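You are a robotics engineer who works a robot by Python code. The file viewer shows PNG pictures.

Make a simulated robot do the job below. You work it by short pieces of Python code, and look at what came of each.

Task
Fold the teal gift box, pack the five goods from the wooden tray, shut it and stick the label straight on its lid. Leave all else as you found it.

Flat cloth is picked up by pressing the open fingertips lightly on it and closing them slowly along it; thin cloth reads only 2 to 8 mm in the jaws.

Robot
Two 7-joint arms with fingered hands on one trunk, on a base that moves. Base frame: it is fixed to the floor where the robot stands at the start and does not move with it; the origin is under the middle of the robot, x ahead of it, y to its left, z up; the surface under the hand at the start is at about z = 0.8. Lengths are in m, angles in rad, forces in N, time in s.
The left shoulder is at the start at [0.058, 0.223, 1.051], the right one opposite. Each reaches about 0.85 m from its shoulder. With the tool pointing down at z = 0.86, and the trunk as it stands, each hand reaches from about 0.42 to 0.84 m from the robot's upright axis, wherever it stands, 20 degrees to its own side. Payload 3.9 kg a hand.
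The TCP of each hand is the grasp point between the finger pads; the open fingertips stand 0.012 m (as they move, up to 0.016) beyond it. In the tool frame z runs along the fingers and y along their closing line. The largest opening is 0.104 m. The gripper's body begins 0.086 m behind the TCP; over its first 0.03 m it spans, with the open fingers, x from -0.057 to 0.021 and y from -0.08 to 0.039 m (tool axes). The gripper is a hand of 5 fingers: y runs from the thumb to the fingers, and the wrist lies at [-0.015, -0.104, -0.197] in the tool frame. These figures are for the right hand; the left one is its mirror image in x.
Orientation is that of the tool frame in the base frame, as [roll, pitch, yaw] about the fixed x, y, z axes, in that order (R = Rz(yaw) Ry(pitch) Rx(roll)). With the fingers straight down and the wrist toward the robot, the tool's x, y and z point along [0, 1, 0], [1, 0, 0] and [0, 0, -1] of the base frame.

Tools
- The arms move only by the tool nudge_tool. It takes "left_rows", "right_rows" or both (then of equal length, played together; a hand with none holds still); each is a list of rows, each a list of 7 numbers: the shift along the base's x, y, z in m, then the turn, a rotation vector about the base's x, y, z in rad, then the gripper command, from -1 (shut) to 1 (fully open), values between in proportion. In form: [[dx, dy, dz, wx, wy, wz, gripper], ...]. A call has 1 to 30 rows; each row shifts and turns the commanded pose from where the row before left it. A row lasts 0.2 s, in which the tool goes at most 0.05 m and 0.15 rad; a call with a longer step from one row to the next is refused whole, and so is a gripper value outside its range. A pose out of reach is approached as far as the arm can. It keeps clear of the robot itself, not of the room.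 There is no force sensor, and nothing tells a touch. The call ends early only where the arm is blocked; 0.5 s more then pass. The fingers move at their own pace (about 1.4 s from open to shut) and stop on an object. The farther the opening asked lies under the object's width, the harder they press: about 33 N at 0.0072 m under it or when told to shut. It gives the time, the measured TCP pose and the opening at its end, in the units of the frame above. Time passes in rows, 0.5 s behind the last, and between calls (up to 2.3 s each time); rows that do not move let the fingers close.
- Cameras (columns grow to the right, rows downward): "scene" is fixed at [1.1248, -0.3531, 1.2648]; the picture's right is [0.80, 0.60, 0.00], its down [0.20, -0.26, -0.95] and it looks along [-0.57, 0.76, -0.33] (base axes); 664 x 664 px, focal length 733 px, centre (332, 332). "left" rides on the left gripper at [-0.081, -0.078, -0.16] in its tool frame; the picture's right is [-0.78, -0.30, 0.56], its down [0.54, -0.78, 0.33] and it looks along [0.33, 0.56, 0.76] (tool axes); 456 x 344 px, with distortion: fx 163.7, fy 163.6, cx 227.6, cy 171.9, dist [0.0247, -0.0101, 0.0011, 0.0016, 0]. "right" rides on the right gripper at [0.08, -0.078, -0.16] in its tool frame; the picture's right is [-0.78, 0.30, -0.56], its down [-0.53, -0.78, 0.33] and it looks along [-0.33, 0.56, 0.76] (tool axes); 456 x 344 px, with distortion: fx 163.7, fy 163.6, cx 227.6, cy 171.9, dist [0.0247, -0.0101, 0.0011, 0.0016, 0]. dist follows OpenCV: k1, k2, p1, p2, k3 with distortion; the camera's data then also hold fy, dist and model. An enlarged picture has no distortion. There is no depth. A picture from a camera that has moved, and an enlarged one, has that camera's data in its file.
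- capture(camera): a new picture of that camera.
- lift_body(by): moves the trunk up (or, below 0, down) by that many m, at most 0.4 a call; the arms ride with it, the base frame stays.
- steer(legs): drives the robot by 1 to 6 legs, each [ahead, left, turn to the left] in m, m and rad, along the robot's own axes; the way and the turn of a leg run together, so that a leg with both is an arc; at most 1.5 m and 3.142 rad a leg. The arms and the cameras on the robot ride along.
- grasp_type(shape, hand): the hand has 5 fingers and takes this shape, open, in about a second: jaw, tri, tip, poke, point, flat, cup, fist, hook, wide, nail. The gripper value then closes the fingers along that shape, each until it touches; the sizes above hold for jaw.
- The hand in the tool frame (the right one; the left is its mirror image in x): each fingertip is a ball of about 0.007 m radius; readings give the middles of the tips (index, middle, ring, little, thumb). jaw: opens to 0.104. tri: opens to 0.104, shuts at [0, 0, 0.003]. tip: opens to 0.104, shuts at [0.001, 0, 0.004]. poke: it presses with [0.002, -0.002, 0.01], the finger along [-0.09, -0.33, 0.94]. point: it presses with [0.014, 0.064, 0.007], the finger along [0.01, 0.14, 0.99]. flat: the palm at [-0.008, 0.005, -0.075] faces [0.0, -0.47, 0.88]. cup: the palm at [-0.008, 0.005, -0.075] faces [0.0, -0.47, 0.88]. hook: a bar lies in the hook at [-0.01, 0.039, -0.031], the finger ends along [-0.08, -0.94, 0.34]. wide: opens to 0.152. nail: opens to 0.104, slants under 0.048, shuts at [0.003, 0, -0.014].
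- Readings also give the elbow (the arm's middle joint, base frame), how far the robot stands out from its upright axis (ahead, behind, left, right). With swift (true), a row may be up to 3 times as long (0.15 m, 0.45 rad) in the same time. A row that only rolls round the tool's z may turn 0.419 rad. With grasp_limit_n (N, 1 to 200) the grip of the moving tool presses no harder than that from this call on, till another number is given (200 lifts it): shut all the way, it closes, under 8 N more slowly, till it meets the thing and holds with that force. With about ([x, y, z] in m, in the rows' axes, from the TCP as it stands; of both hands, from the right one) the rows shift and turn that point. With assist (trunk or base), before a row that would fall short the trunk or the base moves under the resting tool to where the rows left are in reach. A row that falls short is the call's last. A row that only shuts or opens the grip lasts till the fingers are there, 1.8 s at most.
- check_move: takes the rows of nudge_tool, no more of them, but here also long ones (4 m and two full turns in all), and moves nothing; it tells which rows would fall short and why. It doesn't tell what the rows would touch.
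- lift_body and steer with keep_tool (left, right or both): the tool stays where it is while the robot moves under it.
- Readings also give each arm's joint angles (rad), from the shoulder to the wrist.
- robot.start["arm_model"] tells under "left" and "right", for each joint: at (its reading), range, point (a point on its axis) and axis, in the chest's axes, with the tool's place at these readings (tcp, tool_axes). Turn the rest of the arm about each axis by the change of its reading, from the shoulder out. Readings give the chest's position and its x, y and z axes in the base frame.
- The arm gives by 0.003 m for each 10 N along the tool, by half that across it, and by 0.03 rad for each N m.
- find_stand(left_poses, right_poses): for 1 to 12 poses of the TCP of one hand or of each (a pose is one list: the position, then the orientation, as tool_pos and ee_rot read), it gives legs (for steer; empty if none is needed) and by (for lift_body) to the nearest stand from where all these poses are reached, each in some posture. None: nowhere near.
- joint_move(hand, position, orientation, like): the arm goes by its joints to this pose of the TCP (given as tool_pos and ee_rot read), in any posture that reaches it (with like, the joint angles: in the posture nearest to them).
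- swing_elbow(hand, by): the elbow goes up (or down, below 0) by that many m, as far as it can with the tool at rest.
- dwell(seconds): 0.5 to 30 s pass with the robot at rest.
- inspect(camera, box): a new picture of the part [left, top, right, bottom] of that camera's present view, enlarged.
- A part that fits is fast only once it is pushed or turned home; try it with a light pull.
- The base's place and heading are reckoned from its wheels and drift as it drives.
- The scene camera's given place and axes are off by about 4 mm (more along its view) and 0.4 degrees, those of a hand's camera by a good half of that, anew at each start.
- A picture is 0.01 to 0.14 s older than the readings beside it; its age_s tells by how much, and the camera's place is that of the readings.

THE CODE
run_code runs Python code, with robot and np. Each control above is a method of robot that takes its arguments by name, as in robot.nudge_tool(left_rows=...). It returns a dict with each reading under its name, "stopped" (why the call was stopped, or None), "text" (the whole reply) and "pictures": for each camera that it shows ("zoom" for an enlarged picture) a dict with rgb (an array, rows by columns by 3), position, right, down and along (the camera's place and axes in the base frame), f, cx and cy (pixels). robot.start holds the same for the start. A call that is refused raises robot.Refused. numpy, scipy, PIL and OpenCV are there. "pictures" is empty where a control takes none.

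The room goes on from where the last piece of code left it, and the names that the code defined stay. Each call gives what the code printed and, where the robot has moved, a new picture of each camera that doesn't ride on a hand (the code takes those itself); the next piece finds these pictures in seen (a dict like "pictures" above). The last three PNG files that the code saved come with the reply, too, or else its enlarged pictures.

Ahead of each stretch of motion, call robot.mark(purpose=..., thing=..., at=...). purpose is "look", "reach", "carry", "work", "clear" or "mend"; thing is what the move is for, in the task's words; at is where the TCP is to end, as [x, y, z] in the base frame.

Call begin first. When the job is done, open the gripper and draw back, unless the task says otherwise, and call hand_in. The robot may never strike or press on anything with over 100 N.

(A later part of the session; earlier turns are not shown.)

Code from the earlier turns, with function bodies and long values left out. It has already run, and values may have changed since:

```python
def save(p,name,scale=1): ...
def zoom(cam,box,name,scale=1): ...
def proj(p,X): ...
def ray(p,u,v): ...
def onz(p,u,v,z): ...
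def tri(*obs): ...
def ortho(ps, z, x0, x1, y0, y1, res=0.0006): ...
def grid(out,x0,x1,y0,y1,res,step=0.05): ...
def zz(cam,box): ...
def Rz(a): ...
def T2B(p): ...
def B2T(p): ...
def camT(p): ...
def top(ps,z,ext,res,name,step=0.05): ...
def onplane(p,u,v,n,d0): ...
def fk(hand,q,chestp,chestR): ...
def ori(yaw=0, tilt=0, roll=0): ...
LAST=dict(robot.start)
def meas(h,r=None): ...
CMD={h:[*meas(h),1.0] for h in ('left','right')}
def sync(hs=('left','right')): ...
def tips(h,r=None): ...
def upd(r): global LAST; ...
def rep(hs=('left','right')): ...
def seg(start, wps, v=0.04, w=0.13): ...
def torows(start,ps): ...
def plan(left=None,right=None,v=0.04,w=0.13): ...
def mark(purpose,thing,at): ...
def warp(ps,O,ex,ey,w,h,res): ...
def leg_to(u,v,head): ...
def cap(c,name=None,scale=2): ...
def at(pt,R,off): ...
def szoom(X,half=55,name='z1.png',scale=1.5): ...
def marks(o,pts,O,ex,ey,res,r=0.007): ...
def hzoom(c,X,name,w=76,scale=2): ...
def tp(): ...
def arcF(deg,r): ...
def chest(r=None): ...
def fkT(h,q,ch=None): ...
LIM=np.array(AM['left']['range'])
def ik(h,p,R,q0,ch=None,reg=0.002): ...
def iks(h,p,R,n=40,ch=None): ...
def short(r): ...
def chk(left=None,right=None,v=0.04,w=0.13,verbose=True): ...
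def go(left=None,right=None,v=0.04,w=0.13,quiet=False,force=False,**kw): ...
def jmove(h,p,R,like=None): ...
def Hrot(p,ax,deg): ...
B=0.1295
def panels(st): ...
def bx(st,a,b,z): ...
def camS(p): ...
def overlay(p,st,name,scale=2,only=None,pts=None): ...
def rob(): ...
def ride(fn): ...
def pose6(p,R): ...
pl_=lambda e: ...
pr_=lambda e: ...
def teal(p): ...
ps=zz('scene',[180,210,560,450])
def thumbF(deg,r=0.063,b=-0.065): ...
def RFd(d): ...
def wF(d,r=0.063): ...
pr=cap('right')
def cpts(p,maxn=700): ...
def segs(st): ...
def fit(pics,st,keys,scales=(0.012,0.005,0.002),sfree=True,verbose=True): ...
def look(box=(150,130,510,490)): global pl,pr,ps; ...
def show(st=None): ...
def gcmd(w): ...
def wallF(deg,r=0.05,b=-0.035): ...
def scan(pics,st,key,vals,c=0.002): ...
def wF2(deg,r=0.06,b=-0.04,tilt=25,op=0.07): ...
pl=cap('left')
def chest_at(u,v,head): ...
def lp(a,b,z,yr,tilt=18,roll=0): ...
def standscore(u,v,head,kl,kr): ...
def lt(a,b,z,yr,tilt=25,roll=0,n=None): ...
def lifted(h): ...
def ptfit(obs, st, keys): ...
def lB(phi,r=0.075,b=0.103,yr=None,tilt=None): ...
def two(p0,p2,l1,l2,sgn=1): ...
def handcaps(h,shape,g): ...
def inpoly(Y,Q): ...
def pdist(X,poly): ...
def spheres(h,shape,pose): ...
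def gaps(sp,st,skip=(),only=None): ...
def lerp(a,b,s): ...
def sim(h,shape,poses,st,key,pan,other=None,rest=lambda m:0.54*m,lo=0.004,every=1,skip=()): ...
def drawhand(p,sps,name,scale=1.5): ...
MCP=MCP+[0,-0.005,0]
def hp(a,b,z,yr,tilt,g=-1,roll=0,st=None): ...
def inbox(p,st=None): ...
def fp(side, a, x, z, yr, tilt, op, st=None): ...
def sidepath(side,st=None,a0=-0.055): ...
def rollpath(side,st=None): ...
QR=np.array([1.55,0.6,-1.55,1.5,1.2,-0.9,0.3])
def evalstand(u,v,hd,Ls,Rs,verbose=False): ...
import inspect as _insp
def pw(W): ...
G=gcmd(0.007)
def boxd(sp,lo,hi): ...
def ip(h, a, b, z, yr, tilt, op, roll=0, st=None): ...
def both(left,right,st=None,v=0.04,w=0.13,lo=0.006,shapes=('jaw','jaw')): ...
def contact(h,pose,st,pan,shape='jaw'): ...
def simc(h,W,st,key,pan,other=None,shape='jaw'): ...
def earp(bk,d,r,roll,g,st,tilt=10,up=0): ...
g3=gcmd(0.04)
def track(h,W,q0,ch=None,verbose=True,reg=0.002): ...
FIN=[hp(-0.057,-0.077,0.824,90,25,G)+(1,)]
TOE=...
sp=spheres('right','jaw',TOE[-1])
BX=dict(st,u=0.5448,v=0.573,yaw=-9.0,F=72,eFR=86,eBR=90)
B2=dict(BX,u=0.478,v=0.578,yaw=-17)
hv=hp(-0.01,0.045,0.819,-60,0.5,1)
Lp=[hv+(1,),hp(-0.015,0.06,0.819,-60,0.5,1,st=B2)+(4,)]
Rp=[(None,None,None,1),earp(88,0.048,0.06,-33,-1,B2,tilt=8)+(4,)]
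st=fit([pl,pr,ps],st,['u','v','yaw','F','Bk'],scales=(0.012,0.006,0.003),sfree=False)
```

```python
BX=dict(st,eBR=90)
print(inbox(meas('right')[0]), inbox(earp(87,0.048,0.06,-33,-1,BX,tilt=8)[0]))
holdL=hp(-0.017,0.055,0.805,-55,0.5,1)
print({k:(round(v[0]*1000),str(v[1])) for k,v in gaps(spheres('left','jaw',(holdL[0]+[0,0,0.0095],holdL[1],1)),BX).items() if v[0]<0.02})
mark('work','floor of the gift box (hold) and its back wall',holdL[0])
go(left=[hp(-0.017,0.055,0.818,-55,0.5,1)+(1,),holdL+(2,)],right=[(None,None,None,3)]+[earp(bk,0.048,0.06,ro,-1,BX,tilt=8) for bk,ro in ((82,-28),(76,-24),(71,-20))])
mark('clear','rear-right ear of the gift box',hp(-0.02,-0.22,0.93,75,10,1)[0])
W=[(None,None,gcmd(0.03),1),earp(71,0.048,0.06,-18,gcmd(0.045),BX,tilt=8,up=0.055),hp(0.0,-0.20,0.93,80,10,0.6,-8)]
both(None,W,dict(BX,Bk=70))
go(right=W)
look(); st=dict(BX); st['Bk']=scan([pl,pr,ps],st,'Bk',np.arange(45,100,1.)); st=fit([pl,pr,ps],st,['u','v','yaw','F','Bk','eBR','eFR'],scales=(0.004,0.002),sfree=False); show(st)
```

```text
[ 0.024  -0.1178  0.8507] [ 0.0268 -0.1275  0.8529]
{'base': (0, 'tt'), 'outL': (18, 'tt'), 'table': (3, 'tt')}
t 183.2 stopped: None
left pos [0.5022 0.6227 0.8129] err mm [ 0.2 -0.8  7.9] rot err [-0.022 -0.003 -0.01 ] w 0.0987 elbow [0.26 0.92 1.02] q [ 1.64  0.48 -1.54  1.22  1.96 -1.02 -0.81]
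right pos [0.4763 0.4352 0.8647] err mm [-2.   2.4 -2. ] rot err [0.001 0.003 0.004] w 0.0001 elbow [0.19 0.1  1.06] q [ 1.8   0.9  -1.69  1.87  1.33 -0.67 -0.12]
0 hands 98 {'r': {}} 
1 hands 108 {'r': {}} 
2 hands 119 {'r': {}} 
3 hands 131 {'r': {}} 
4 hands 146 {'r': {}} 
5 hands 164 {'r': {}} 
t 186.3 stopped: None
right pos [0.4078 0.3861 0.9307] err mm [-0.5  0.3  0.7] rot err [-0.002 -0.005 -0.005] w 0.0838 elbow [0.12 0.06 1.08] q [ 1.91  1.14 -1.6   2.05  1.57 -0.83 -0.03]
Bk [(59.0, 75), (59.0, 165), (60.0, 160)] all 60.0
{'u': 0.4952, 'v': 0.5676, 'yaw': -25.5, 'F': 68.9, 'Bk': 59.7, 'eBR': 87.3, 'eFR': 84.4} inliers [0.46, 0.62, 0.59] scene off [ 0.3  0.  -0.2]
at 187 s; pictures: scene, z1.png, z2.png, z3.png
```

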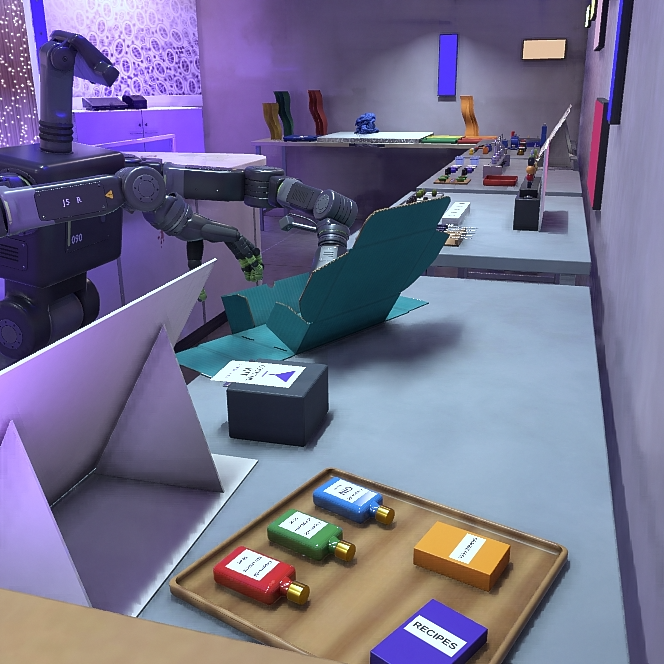

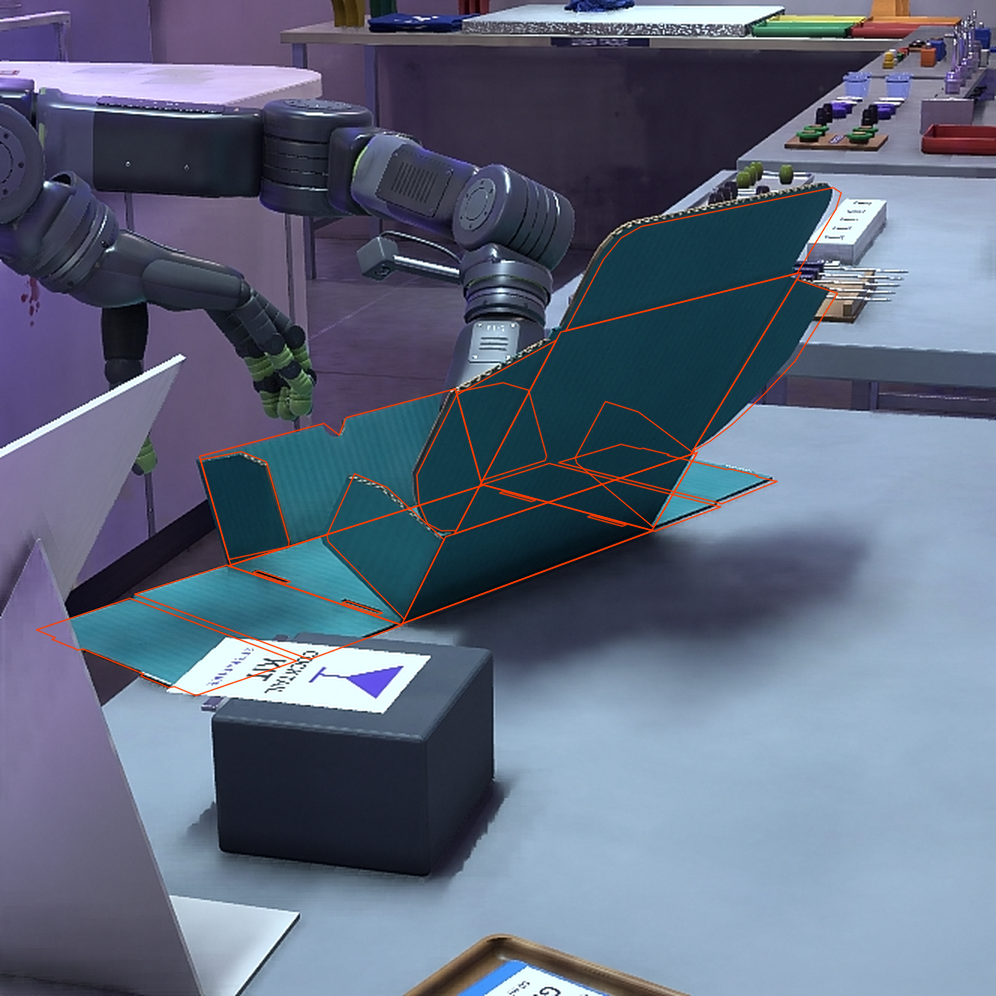

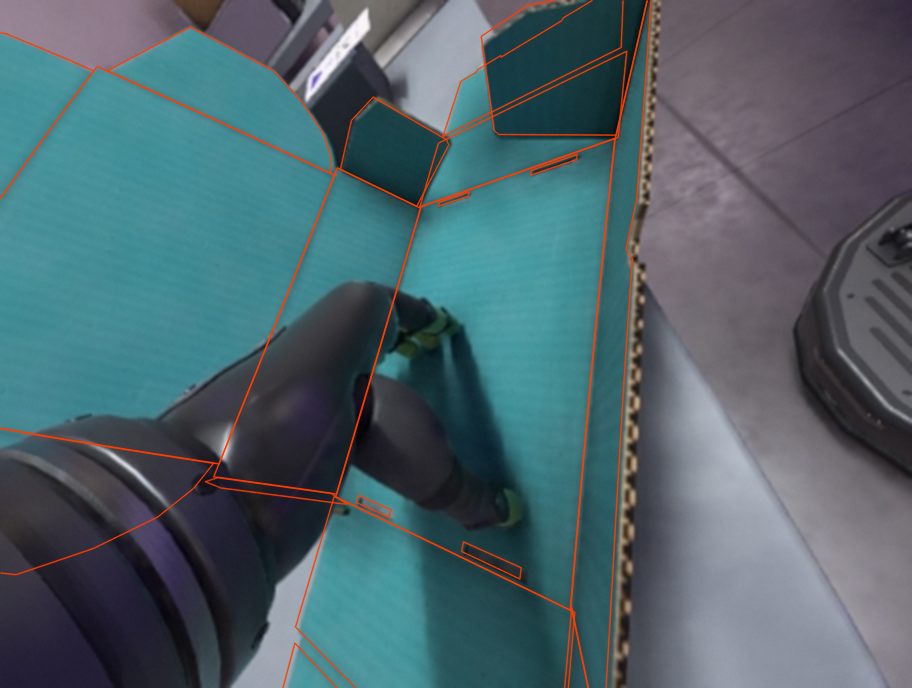

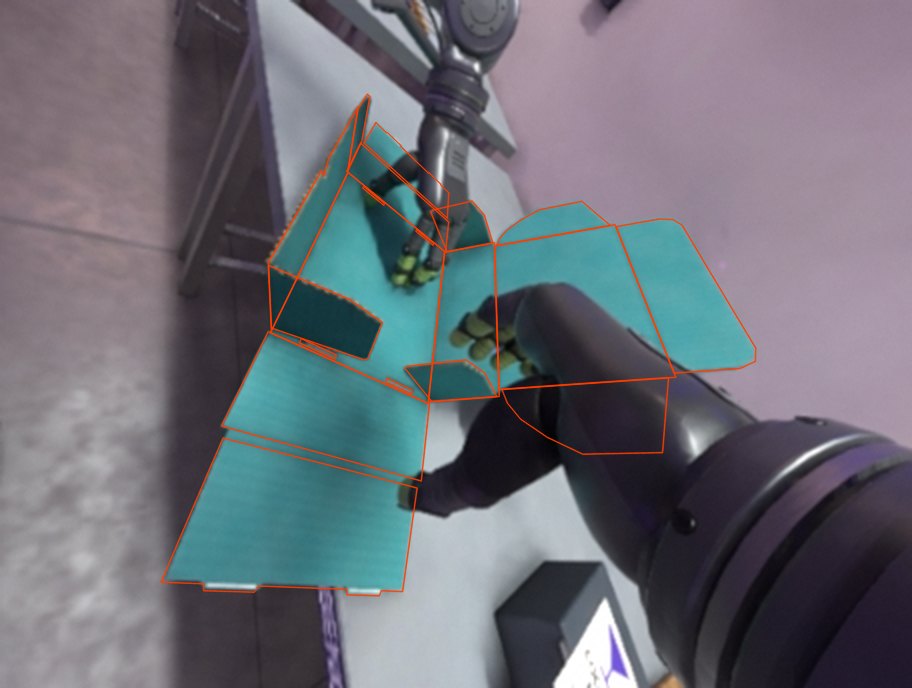

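```python
BX=dict(st,u=0.4945,v=0.567)
mark('reach','right side panel of the gift box',bx(BX,-0.03,-0.36,0.79))
r=upd(robot.grasp_type(shape='wide',hand='right')); print(r['right_fingertips'],r['right_width']); CMD['right'][2]=1; rep(['right'])
p1=szoom(meas('right')[0]+[0,0,0.03],half=70,name='z1.png'); p2=hzoom('left',meas('right')[0]+[0,0,0.03],'z2.png',w=120); save(cap('right'),'z3.png') if False else None
print(MCP)
```

```text
[[0.0063, 0.0823, -0.0143], [-0.0122, 0.0807, -0.012], [-0.0284, 0.0805, -0.0144], [-0.045, 0.0737, -0.0329], [-0.0006, -0.0835, -0.0143]] 0.1489
t 188.0 stopped: None
right pos [0.4079 0.3865 0.9309] err mm [-0.4  0.7  0.9] rot err [ 0.006 -0.003 -0.003] w 0.1489 elbow [0.12 0.06 1.08] q [ 1.95  1.14 -1.64  2.05  1.59 -0.81 -0.03]
[[ 0.012  0.025 -0.085]
 [-0.008  0.028 -0.087]
 [-0.026  0.025 -0.084]
 [-0.043  0.019 -0.079]]
at 189 s; pictures: scene, z1.png, z2.png
```

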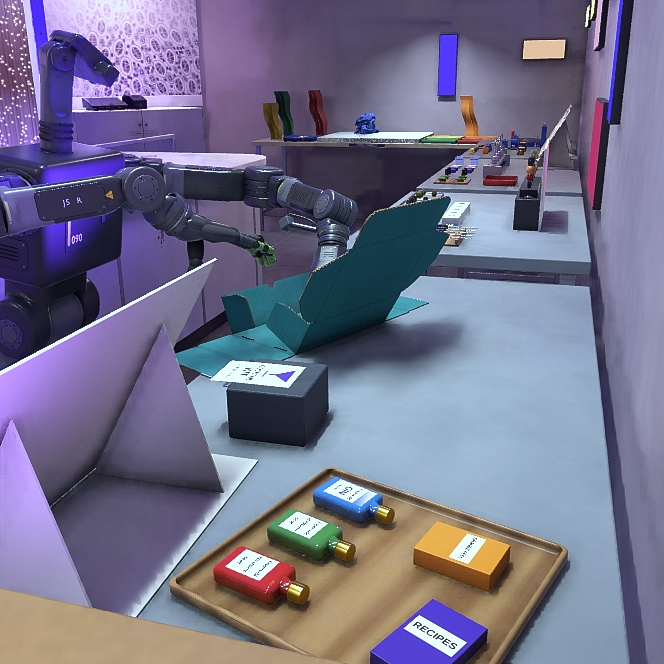

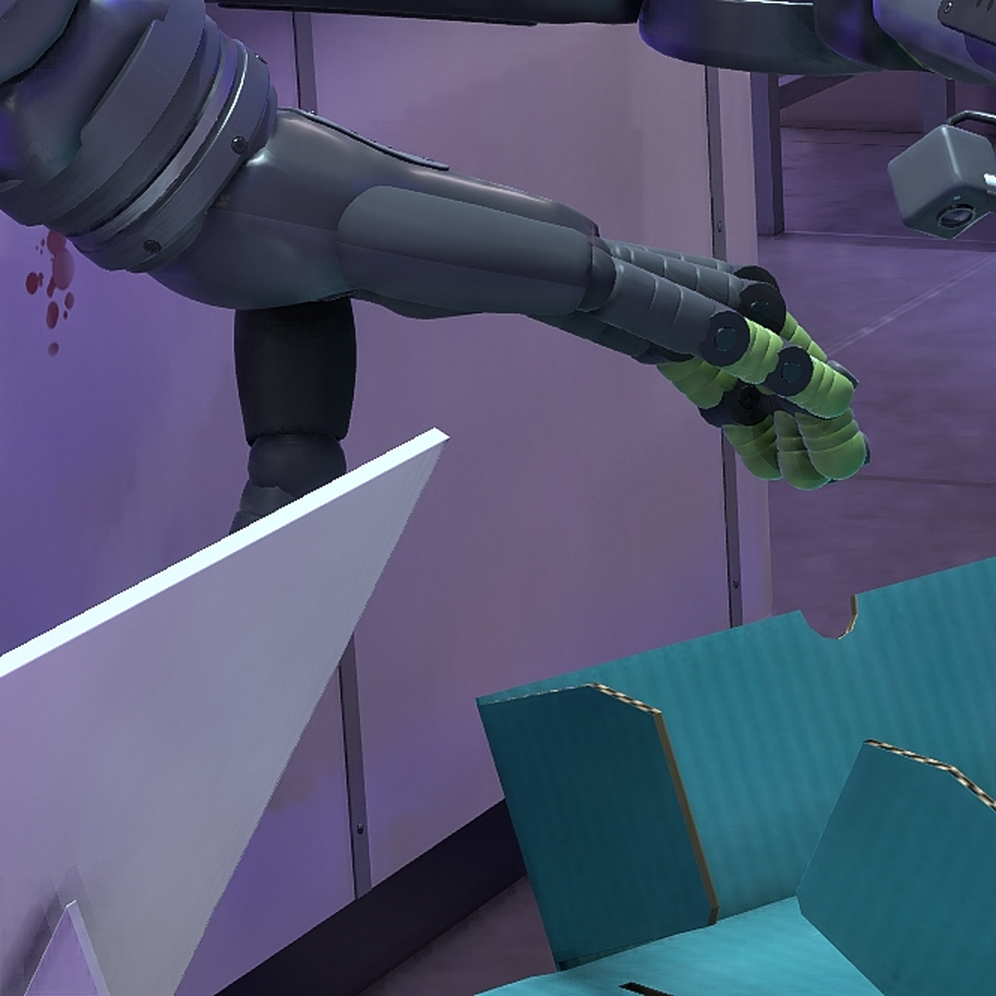

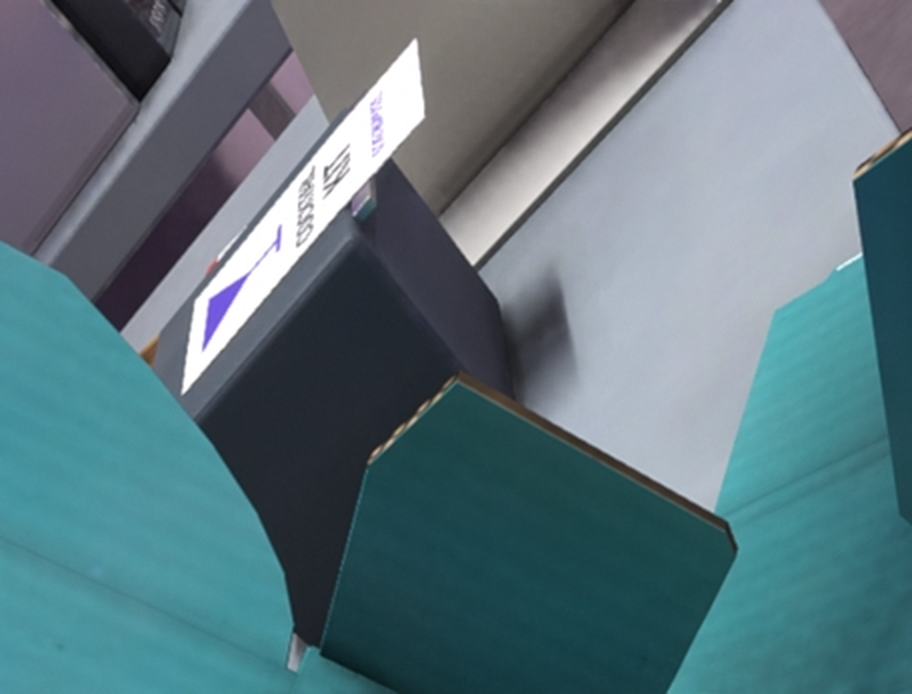

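```python
JO=np.array([[0.006,0.059,0.003],[-0.011,0.059,0.004],[-0.028,0.06,0],[-0.043,0.057,-0.019],[0,-0.06,0.002]]); WO=np.array([[0.0063,0.0835,-0.0148],[-0.0122,0.082,-0.0125],[-0.0284,0.0815,-0.015],[-0.045,0.0745,-0.0335],[-0.0006,-0.0845,-0.0148]])
def wtips(w):
    s=np.clip((w-0.104)/0.048,0,1); T_=JO+(WO-JO)*s; T_[:,2]=JO[:,2]+(WO[:,2]-JO[:,2])*(0.5*s+0.5*s*s); return T_,s
_hc=_insp.getsource(handcaps)
_hc=_hc.replace("    if shape=='jaw':","    if shape=='wide' and (g+1)*0.076<=0.104: shape='jaw'; g=gcmd((g+1)*0.076)\n    if shape=='wide':\n        T_,s=wtips((g+1)*0.076); dl=np.array([-5,-25,-15,20])+s*np.array([20,30,25,15]); td=-3-20*s\n    elif shape=='jaw':",1)
exec(_hc); HCSRC=_hc
drawhand(p1,[spheres('right','wide',(*meas('right'),1))],'z1.png')
def gw(w): return 2*w/0.152-1
def fw(side,a,x,z,yr,tilt,op,st=None,roll=0):
    st=st or BX; s=1 if side=='L' else -1; R_=ori(st['yaw']-s*yr,tilt,roll)
    off=np.array([s*0.011,0.007+op/2,0.004]) if op<=0.104 else wtips(op)[0][1]*[-s,1,1]
    return (at(bx(st,a,s*(B+x),0.802+z),R_,off),R_,gw(op))
def sidew(side,st=None,a0=-0.042,tl=20):
    W=[fw(side,a0,0.215,0.03,85,tl-3,0.152,st),fw(side,a0,0.19,-0.025,85,tl,0.152,st),fw(side,a0,0.16,-0.047,85,tl,0.152,st),fw(side,a0,0.138,-0.042,85,tl,0.152,st)]
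    for d,a,r_ in ((-5,a0,0.138),(7,a0,0.136),(20,a0,0.136),(33,a0+0.008,0.137),(46,a0+0.02,0.138),(58,-0.012,0.14),(69,-0.005,0.14),(79,0,0.14),(86,0,0.14)):
        W.append(fw(side,a,r_*np.cos(np.radians(d)),r_*np.sin(np.radians(d)),min(90,85+d/8),tl,0.152,st))
    return W
def rollw(side,st=None,sched=((15,20,0.145),(30,20,0.132),(45,19,0.12),(60,18,0.105),(75,16,0.092),(90,14,0.08),(105,10,0.072),(120,6,0.063),(135,2,0.052),(150,0,0.039),(162,0,0.027),(172,0,0.017)),rr=0.058):
    W=[]
    for ps_,tl,op in sched:
        p=np.radians(ps_); T2=np.array([-0.007*np.sin(p/2),0.0795+0.007*np.cos(p/2)]); e=np.array([-np.sin(p),np.cos(p)]); n=np.array([np.cos(p),np.sin(p)])
        x,z=T2+rr*e+0.0085*n; W.append(fw(side,0,x,z,90,tl,op,st))
    return W
oth=spheres('left','jaw',(*meas('left'),1))
SW=sidew('R'); RW=rollw('R')
both(None,SW[:3],shapes=('jaw','wide'))
s2=sim('right','wide',SW,BX,'SR',['outR','inR'],oth)
s3=sim('right','wide',SW[-1:]+RW,dict(BX,SR=90,Bk=85,F=85),'IR',['inR'],oth)
Q=track('right',SW+RW,LAST['right_joint angles'])
```

```text
0 hands 164 {'r': {}} 
1 hands 189 {'r': {}} 
2 hands 216 {'r': {}} 
3 hands 242 {'r': {}} 
4 hands 272 {'r': {}} 
5 hands 302 {'r': {}} 
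6 hands 334 {'r': {}} 
7 hands 322 {'r': {}} 
8 hands 313 {'r': {}} 
9 hands 287 {'r': {}} 
0 SR 0 t0 49 {}
1 SR 0 t0 23 {}
2 SR 0 f1 16 {}
3 SR 2 f1 3 {}
4 SR 12 f1 3 {}
5 SR 20 f1 1 {}
6 SR 30 f1 1 {}
7 SR 42 f1 4 {}
8 SR 52 f1 1 {}
9 SR 64 t0 5 {}
10 SR 74 t0 3 {}
11 SR 84 t0 3 {}
12 SR 90 t0 1 {}
0 IR 0 t0 1 {}
1 IR 16 t1 1 {}
2 IR 30 t1 0 {}
3 IR 46 t1 1 {}
4 IR 60 t1 0 {}
5 IR 76 t1 1 {}
6 IR 90 t1 0 {}
7 IR 106 t1 1 {}
8 IR 120 t1 0 {'earFR': (2, 'tt')}
9 IR 136 t1 1 {'earFR': (-2, 'tt'), 'outR': (4, 'tt')}
10 IR 150 t1 0 {'earFR': (-4, 'tt'), 'outR': (1, 'tt')}
11 IR 162 t1 0 {'earFR': (-6, 'tt'), 'outR': (-1, 'tt')}
12 IR 172 t1 0 {'earFR': (-7, 'tt'), 'outR': (-1, 'tt')}
[ 2.06  1.84 -2.15  2.03  2.27 -0.84 -1.25] 0.0 elbow [-0.1   0.02  1.02]
[ 2.07  1.7  -2.43  1.96  2.52 -0.61 -1.57] 0.0 elbow [-0.06  0.02  1.03]
[ 1.98  1.55 -2.48  1.96  2.77 -0.45 -1.78] 0.0 elbow [-0.01  0.02  1.04]
[ 1.98  1.49 -2.47  1.99  2.79 -0.38 -1.76] 0.0 elbow [0.01 0.02 1.05]
[ 2.04  1.57 -2.41  2.05  2.5  -0.43 -1.44] 0.0 elbow [-0.02  0.02  1.04]
[ 2.08  1.6  -2.34  2.07  2.38 -0.52 -1.28] 0.0 elbow [-0.03  0.02  1.04]
[ 2.12  1.61 -2.27  2.09  2.32 -0.6  -1.16] 0.0 elbow [-0.03  0.02  1.04]
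[ 2.17  1.56 -2.23  2.07  2.33 -0.66 -1.1 ] 0.0 elbow [-0.01  0.02  1.05]
[ 2.2   1.48 -2.2   2.03  2.36 -0.67 -1.05] 0.0 elbow [0.01 0.02 1.06]
[ 2.22  1.4  -2.18  2.    2.38 -0.66 -0.99] 0.0 elbow [0.04 0.02 1.08]
[ 2.23  1.31 -2.17  1.98  2.39 -0.62 -0.94] 0.0 elbow [0.06 0.03 1.09]
[ 2.22  1.23 -2.16  1.95  2.41 -0.58 -0.91] 0.0 elbow [0.08 0.04 1.1 ]
[ 2.21  1.18 -2.16  1.95  2.41 -0.55 -0.88] 0.0 elbow [0.1  0.05 1.11]
[ 2.23  1.12 -2.15  1.93  2.41 -0.52 -0.84] 0.0 elbow [0.11 0.06 1.12]
[ 2.22  1.05 -2.15  1.91  2.41 -0.49 -0.81] 0.0 elbow [0.13 0.07 1.12]
[ 2.23  0.98 -2.16  1.89  2.41 -0.46 -0.77] 0.0 elbow [0.14 0.08 1.13]
[ 2.22  0.92 -2.17  1.86  2.4  -0.43 -0.73] 0.0 elbow [0.16 0.09 1.14]
[ 2.22  0.85 -2.2   1.84  2.39 -0.41 -0.7 ] 0.0 elbow [0.17 0.11 1.15]
[ 2.22  0.79 -2.22  1.81  2.38 -0.4  -0.67] 0.0 elbow [0.19 0.12 1.15]
[ 2.23  0.71 -2.27  1.78  2.37 -0.41 -0.62] 0.0 elbow [0.2  0.14 1.16]
[ 2.25  0.65 -2.31  1.76  2.36 -0.43 -0.58] 0.0 elbow [0.21 0.16 1.17]
[ 2.26  0.6  -2.35  1.73  2.35 -0.45 -0.55] 0.0 elbow [0.21 0.17 1.18]
[ 2.26  0.57 -2.37  1.72  2.34 -0.46 -0.53] 0.0 elbow [0.22 0.18 1.18]
[ 2.25  0.58 -2.38  1.73  2.33 -0.44 -0.54] 0.0 elbow [0.22 0.17 1.18]
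[ 2.24  0.59 -2.38  1.74  2.32 -0.43 -0.55] 0.0 elbow [0.22 0.17 1.17]
at 189 s; pictures: z1.png
```

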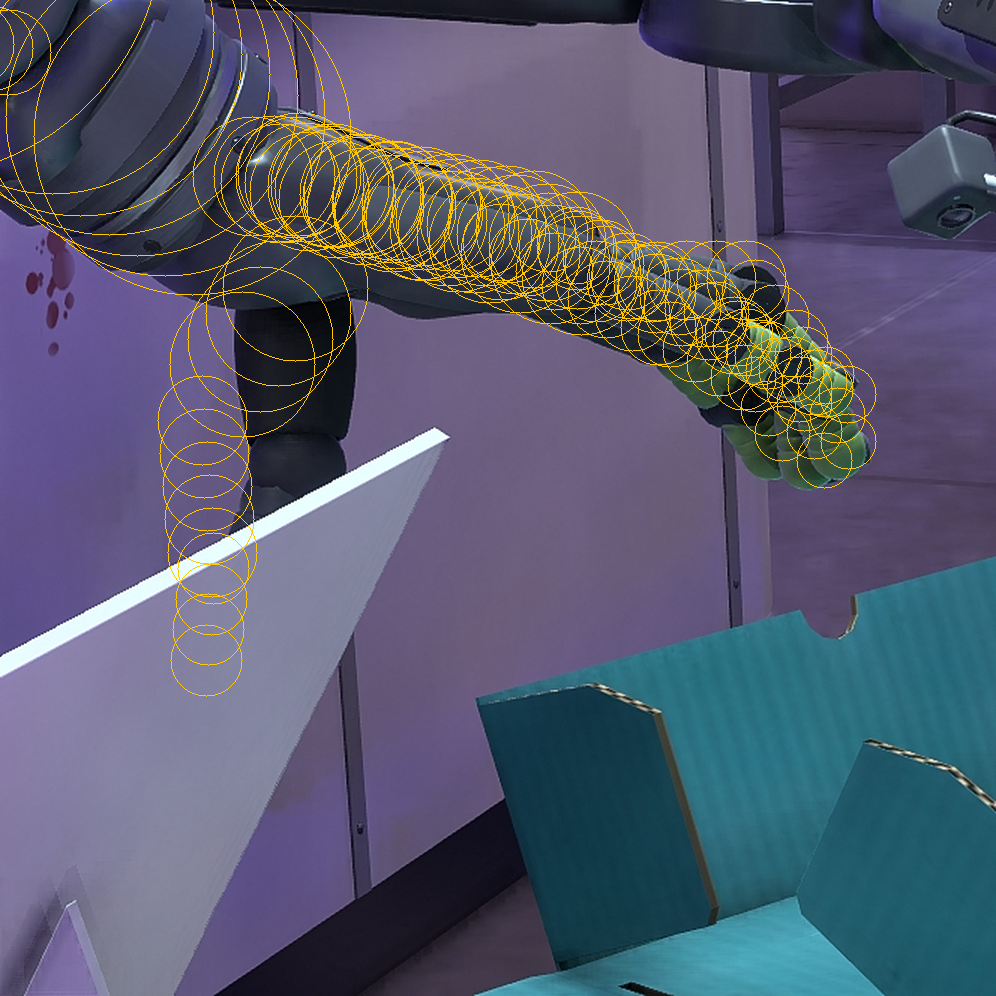

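```python
print(QR,LIM.round(2).tolist())
def sidew(side,st=None,a0=-0.042,tl=20,yr=85,ro=0,tl2=20):
    W=[fw(side,a0,0.20,0.03,yr,tl-3,0.152,st,ro),fw(side,a0,0.185,-0.025,yr,tl,0.152,st,ro),fw(side,a0,0.16,-0.047,yr,tl,0.152,st,ro),fw(side,a0,0.138,-0.042,yr,tl,0.152,st,ro)]
    for d,a,r_ in ((-5,a0,0.138),(7,a0,0.136),(20,a0,0.136),(33,a0+0.008,0.137),(46,a0+0.02,0.138),(58,-0.012,0.14),(69,-0.005,0.14),(79,0,0.14),(86,0,0.14)):
        s=np.clip(d/70,0,1); W.append(fw(side,a,r_*np.cos(np.radians(d)),r_*np.sin(np.radians(d)),yr+(90-yr)*s,tl+(tl2-tl)*s,0.152,st,ro*(1-s)))
    return W
for yr,tl,ro in ((85,20,0),(100,20,0),(90,20,10),(90,20,20),(100,15,10),(90,12,10),(90,12,20),(90,5,15)):
    Wd=seg(tuple(CMD['right']),sidew('R',yr=yr,tl=tl,ro=ro)[:7],0.03,0.1)
    Q=track('right',Wd,LAST['right_joint angles'],verbose=False,reg=0.004)
    print(yr,tl,ro,'min',Q.min(0).round(2),'max',Q.max(0).round(2))
```

```text
[ 1.55  0.6  -1.55  1.5   1.2  -0.9   0.3 ] [[-1.15, 2.97], [-0.4, 2.57], [-2.57, 2.57], [0.03, 2.51], [-2.86, 2.86], [-2.01, 2.01], [-3.0, 3.0]]
85 20 0 min [ 1.69  1.22 -2.18  1.96  1.63 -0.78 -1.76] max [ 1.92  1.77 -1.65  2.15  2.74 -0.39 -0.12]
100 20 0 min [ 1.48  1.22 -1.89  1.74  1.68 -0.99 -1.82] max [ 1.91  1.61 -1.64  2.07  2.7  -0.74 -0.19]
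90 20 10 min [ 1.49  1.22 -1.93  1.76  1.68 -0.98 -1.66] max [ 1.91  1.63 -1.64  2.07  2.73 -0.71 -0.16]
90 20 20 min [ 1.42  1.21 -1.84  1.63  1.71 -1.14 -1.56] max [ 1.9   1.55 -1.64  2.05  2.75 -0.79 -0.18]
100 15 10 min [ 1.48  1.21 -1.81  1.66  1.71 -1.17 -1.54] max [ 1.91  1.52 -1.63  2.05  2.55 -0.81 -0.2 ]
90 12 10 min [ 1.56  1.21 -1.9   1.84  1.68 -1.03 -1.33] max [ 1.92  1.63 -1.64  2.07  2.44 -0.73 -0.15]
90 12 20 min [ 1.5   1.21 -1.84  1.7   1.71 -1.17 -1.3 ] max [ 1.91  1.54 -1.64  2.05  2.53 -0.81 -0.17]
90 5 15 min [ 1.59  1.2  -1.85  1.82  1.69 -1.17 -1.09] max [ 1.92  1.56 -1.64  2.05  2.29 -0.83 -0.15]
at 189 s; pictures: none, as the robot has not moved
```

```python
SW=sidew('R',a0=-0.05,yr=94,tl=18,ro=12)
both(None,SW[:4],shapes=('jaw','wide'),lo=0.012)
s2=sim('right','wide',SW,BX,'SR',['outR','inR'],oth,lo=0.012)
chk(None,SW+RW[:4])
for w_ in SW[2:8]:
    s_=sim('right','wide',[SW[2],w_],BX,'SR',['outR','inR'],every=99) if False else None
```

```text
0 hands 162 {'r': {}} 
1 hands 186 {'r': {}} 
2 hands 211 {'r': {}} 
3 hands 235 {'r': {}} 
4 hands 260 {'r': {}} 
5 hands 288 {'r': {}} 
6 hands 317 {'r': {}} 
7 hands 310 {'r': {}} 
8 hands 306 {'r': {}} 
9 hands 285 {'r': {}} 
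10 hands 263 {'r': {'inR': (-3, 'f1')}} 
0 SR 0 t2 36 {}
1 SR 0 f1 18 {}
2 SR 0 f1 15 {}
3 SR 2 f1 2 {}
4 SR 12 f1 2 {}
5 SR 22 f1 4 {}
6 SR 30 f1 0 {}
7 SR 42 f1 4 {}
8 SR 52 f1 0 {}
9 SR 64 f1 5 {}
10 SR 74 t0 3 {}
11 SR 84 t0 3 {}
12 SR 90 t0 1 {}
24 rows; every row is in reach
at 191 s; pictures: scene
```

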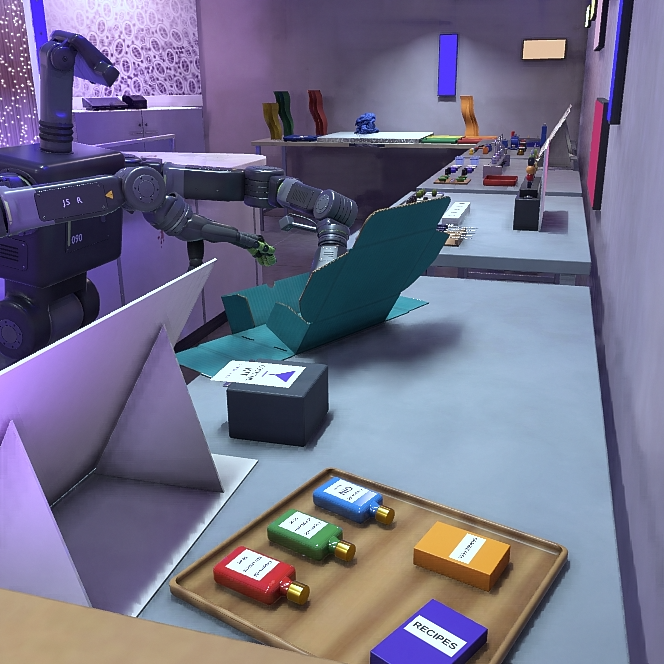

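```python
mark('reach','right side panel of the gift box',SW[2][0])
go(right=SW[:3],v=0.04)
mark('work','right side wall of the gift box',SW[-1][0])
go(right=SW[3:8],v=0.04)
rep(['left'])
look(); st=dict(BX,SR=42); st['SR']=scan([pl,pr,ps],st,'SR',np.arange(0,70,2.)); st=fit([pl,pr,ps],st,['u','v','yaw','F','Bk','SR','IR'],scales=(0.005,0.002),sfree=False); show(st)
```

```text
t 194.9 stopped: None
right pos [0.2819 0.2603 0.7184] err mm [-1.8 -2.5 -2. ] rot err [-0.001  0.002 -0.007] w 0.1512 elbow [0.03 0.03 1.03] q [ 1.39  1.43 -1.79  1.73  2.64 -0.87 -1.57]
t 196.5 stopped: None
right pos [0.3099 0.3034 0.8386] err mm [ 0.2  1.5 -0.9] rot err [-0.004 -0.001 -0.004] w 0.1509 elbow [0.01 0.02 1.04] q [ 1.66  1.51 -1.69  1.98  2.4  -0.82 -1.11]
t 196.5 stopped: None
left pos [0.5016 0.6209 0.8133] err mm [-0.4 -2.6  8.3] rot err [-0.017  0.    -0.009] w 0.0944 elbow [0.26 0.92 1.02] q [ 1.64  0.47 -1.54  1.22  1.96 -1.02 -0.81]
SR [(40.0, 17), (44.0, 22), (40.0, 25)] all 40.0
{'u': 0.4917, 'v': 0.5659, 'yaw': -25.1, 'F': 70.3, 'Bk': 59.3, 'SR': 35.3, 'IR': 12.2} inliers [0.51, 0.65, 0.59] scene off [ 0.1 -0.  -0.2]
at 197 s; pictures: scene, z1.png, z2.png, z3.png
```

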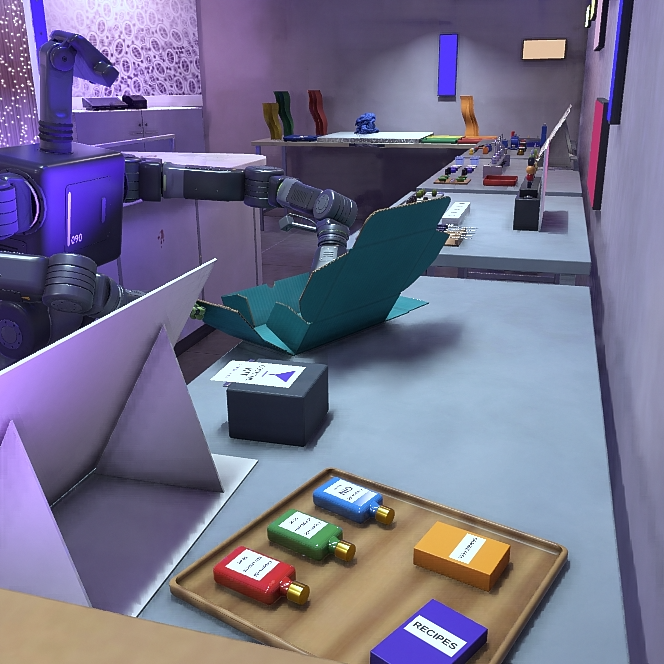

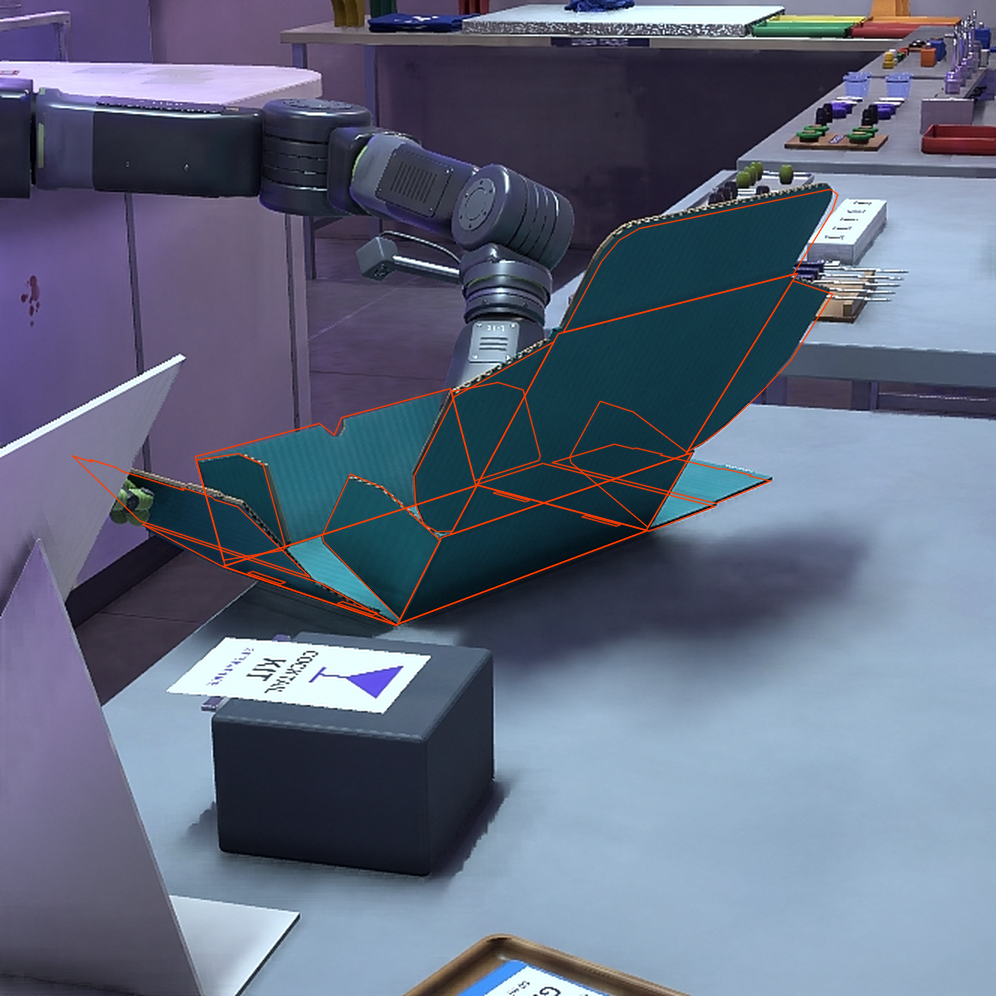

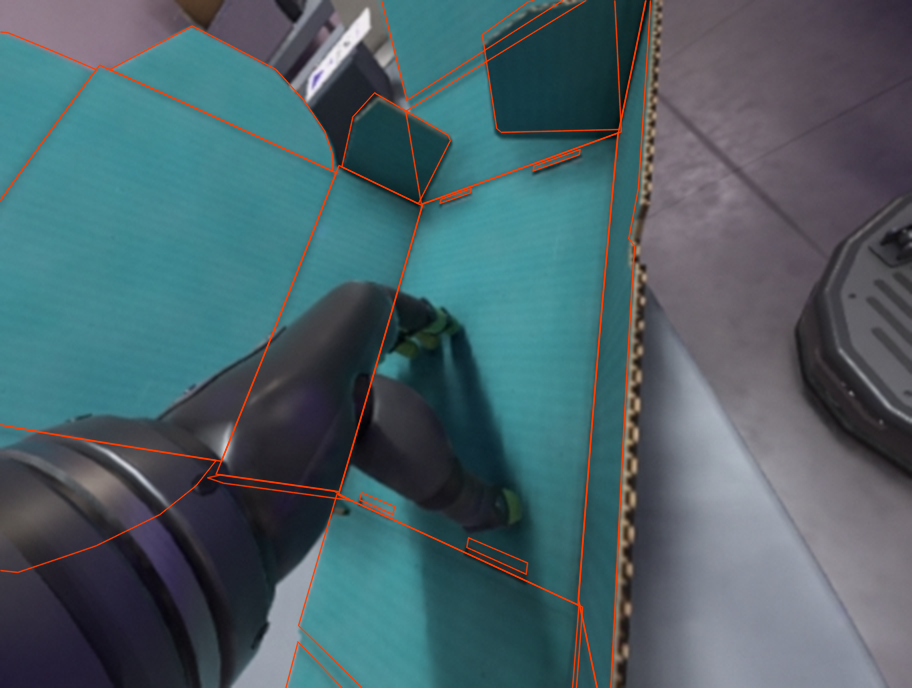

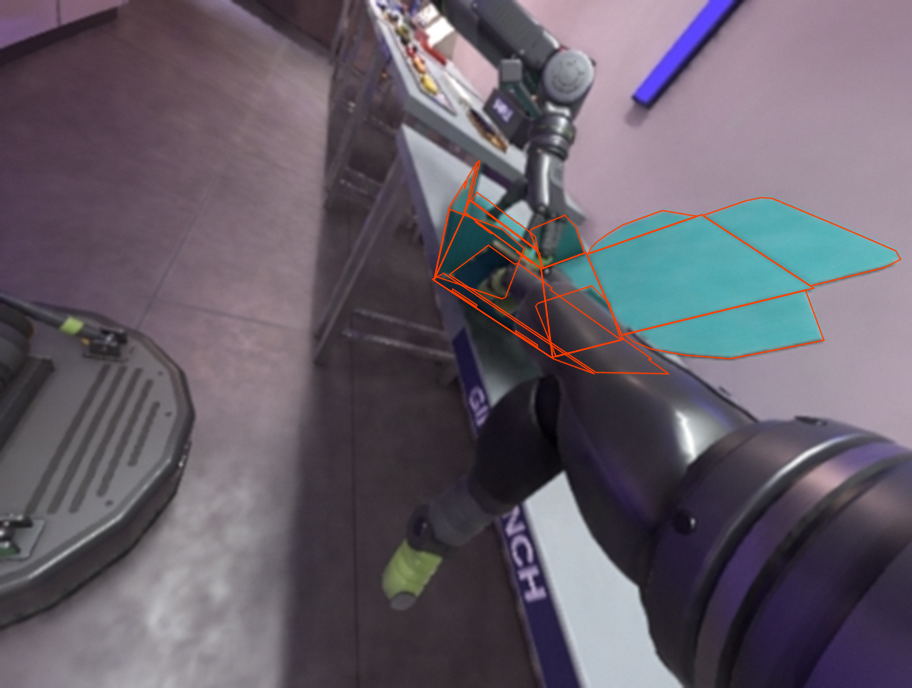

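```python
BX=dict(st,u=0.493,v=0.5665,yaw=-25.3)
SCH=((15,20,0.14),(30,20,0.122),(45,19,0.102),(57,18,0.086),(68,16,0.074),(80,14,0.066),(92,12,0.061),(105,9,0.057),(120,6,0.052),(135,2,0.044),(150,0,0.033),(162,0,0.023),(172,0,0.014))
RW=rollw('R',sched=SCH,rr=0.055)
s3=sim('right','wide',SW[-1:]+RW,dict(BX,SR=90,IR=0,Bk=85,F=85,eFR=90,eBR=90),'IR',['inR'],oth,lo=0.012)
go(right=sidew('R',a0=-0.05,yr=94,tl=18,ro=12)[8:]+RW[:4],v=0.035)
rep(['left'])
look(); st=dict(BX,SR=88,IR=57,eFR=90,eBR=92); st['IR']=scan([pl,pr,ps],st,'IR',np.arange(20,100,2.)); st=fit([pl,pr,ps],st,['u','v','yaw','F','Bk','SR','IR','eBR','eFR'],scales=(0.005,0.002),sfree=False); show(st)
```

```text
0 IR 2 t0 2 {}
1 IR 16 t1 1 {}
2 IR 30 t1 0 {}
3 IR 46 t1 1 {}
4 IR 58 t1 1 {}
5 IR 68 t1 0 {}
6 IR 80 t1 0 {}
7 IR 92 t1 0 {'earFR': (8, 'tt'), 'outR': (5, 'tt')}
8 IR 106 t1 1 {'earFR': (3, 'tt'), 'outR': (1, 'tt')}
9 IR 120 t1 0 {'earFR': (1, 'tt'), 'outR': (-1, 'tt')}
10 IR 136 t1 1 {'earFR': (0, 'tt'), 'outR': (-2, 'tt')}
11 IR 150 t1 0 {'earFR': (-1, 'tt'), 'earBR': (11, 'tt'), 'outR': (-3, 'tt')}
12 IR 162 t1 0 {'earFR': (-2, 'tt'), 'earBR': (11, 'tt'), 'outR': (-4, 'tt')}
13 IR 172 t1 0 {'earFR': (-2, 'tt'), 'earBR': (10, 'tt'), 'outR': (-4, 'tt')}
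t 201.5 stopped: None
right pos [0.4274 0.4538 0.916 ] err mm [1.4 3.2 2.9] rot err [ 0.009 -0.003 -0.002] w 0.0953 elbow [0.16 0.08 1.08] q [ 1.94  0.98 -1.78  1.87  2.06 -0.58 -0.48]
t 201.5 stopped: None
left pos [0.5019 0.6212 0.8133] err mm [-0.1 -2.3  8.3] rot err [-0.017  0.    -0.009] w 0.0944 elbow [0.26 0.92 1.02] q [ 1.64  0.47 -1.54  1.22  1.96 -1.02 -0.81]
IR [(54.0, 19), (82.0, 9), (42.0, 10)] all 82.0
{'u': 0.4938, 'v': 0.5647, 'yaw': -25.1, 'F': 67.6, 'Bk': 59.5, 'SR': 93.6, 'IR': 75.7, 'eBR': 87.9, 'eFR': 95.2} inliers [0.38, 0.57, 0.51] scene off [ 0.1 -0.1 -0.3]
at 202 s; pictures: scene, z1.png, z2.png, z3.png
```

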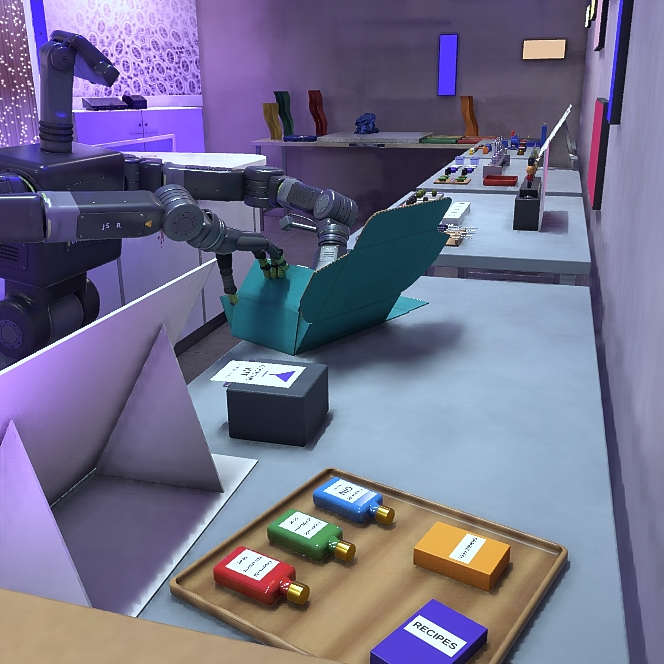

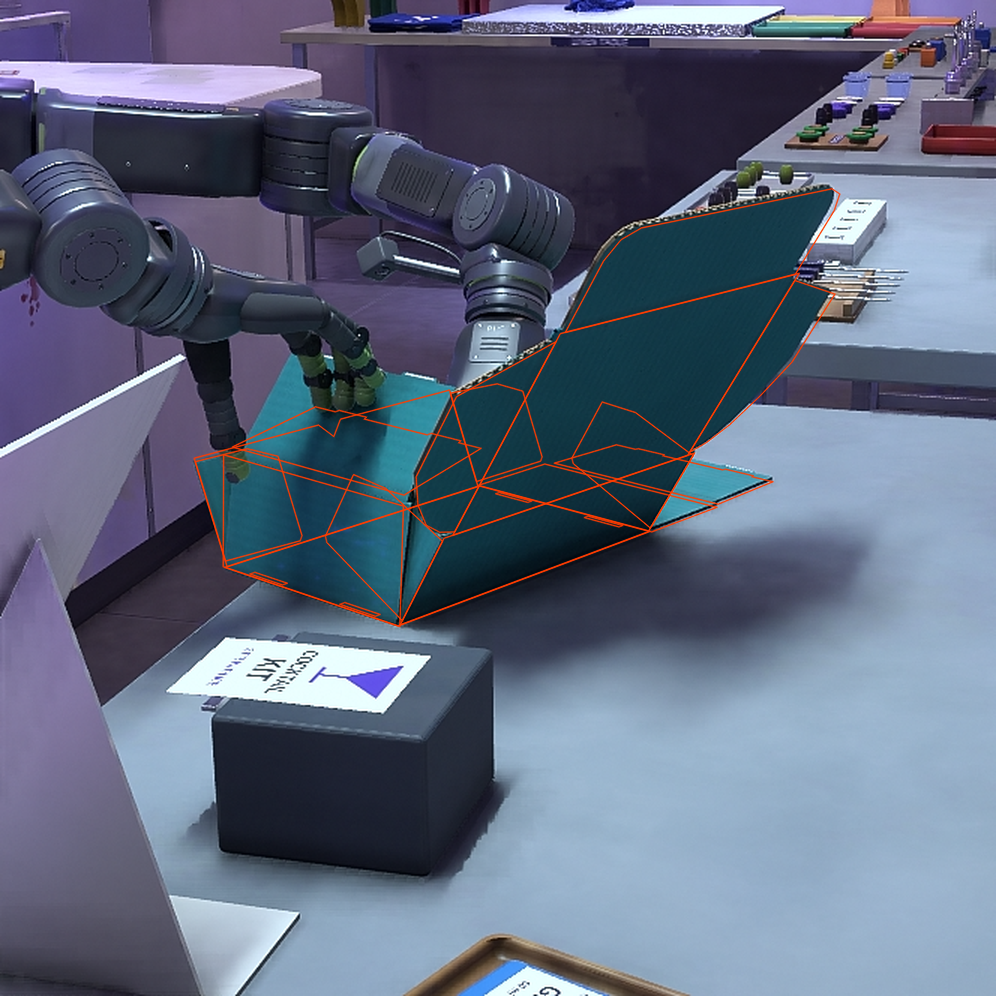

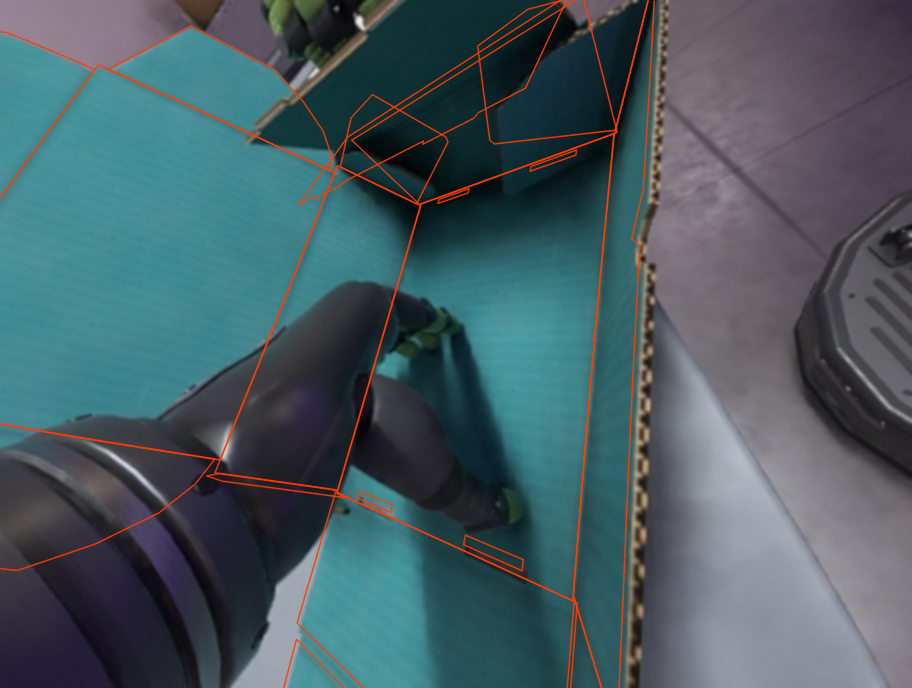

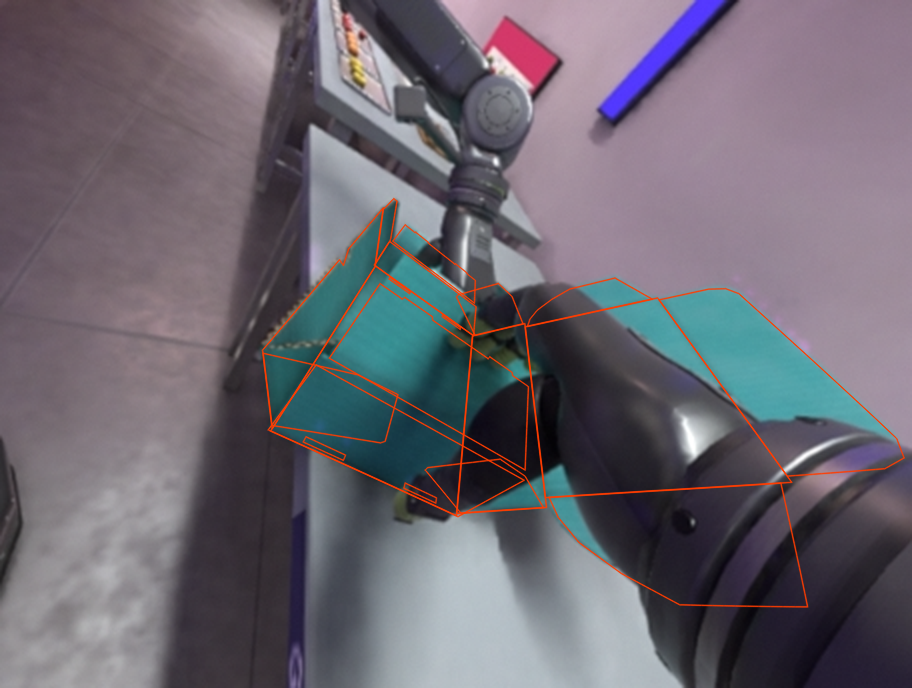

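```python
st=dict(BX,SR=100,IR=40,eFR=112,eBR=115,F=68,Bk=59.5)
st=ptfit([(ps,293,355,1.5,'inR',11),(pl,247,142,2,'inR',2),(pl,503,193,2,'earFR',2),(pl,497,110,2,'earFR',3),(ps,240,440,1.5,'outR',3)],st,['SR','IR','eFR'])
st=fit([pl,pr,ps],st,['SR','IR','eFR','eBR','F','Bk'],scales=(0.003,0.002),sfree=False); show(st)
print(LAST['right_fingertips'],[inbox(x) for x in tips('right')])
hzoom('left',bx(BX,0.04,-0.11,0.86),'z3.png',w=130)
```

```text
{'SR': 99.9, 'IR': 35.5, 'eFR': 128.8} res mm [4.7 2.1 2.3 2.3 9.7]
{'SR': 101.2, 'IR': 34.7, 'eFR': 132.8, 'eBR': 116.8, 'F': 68.5, 'Bk': 59.4} inliers [0.48, 0.56, 0.54] scene off [ 0.2 -0.  -0.3]
[[0.0055, 0.0508, 0.0036], [-0.0112, 0.0501, 0.0043], [-0.0285, 0.0506, 0.0009], [-0.043, 0.0536, -0.0167], [0.0005, -0.0594, 0.002]] [array([-0.0165, -0.0806,  0.9287]), array([ 2.000e-04, -8.110e-02,  9.278e-01]), array([ 0.0175, -0.0817,  0.9312]), array([ 0.032 , -0.0845,  0.9488]), array([-0.0118, -0.1856,  0.8952])]
at 204 s; pictures: z1.png, z2.png, z3.png
```

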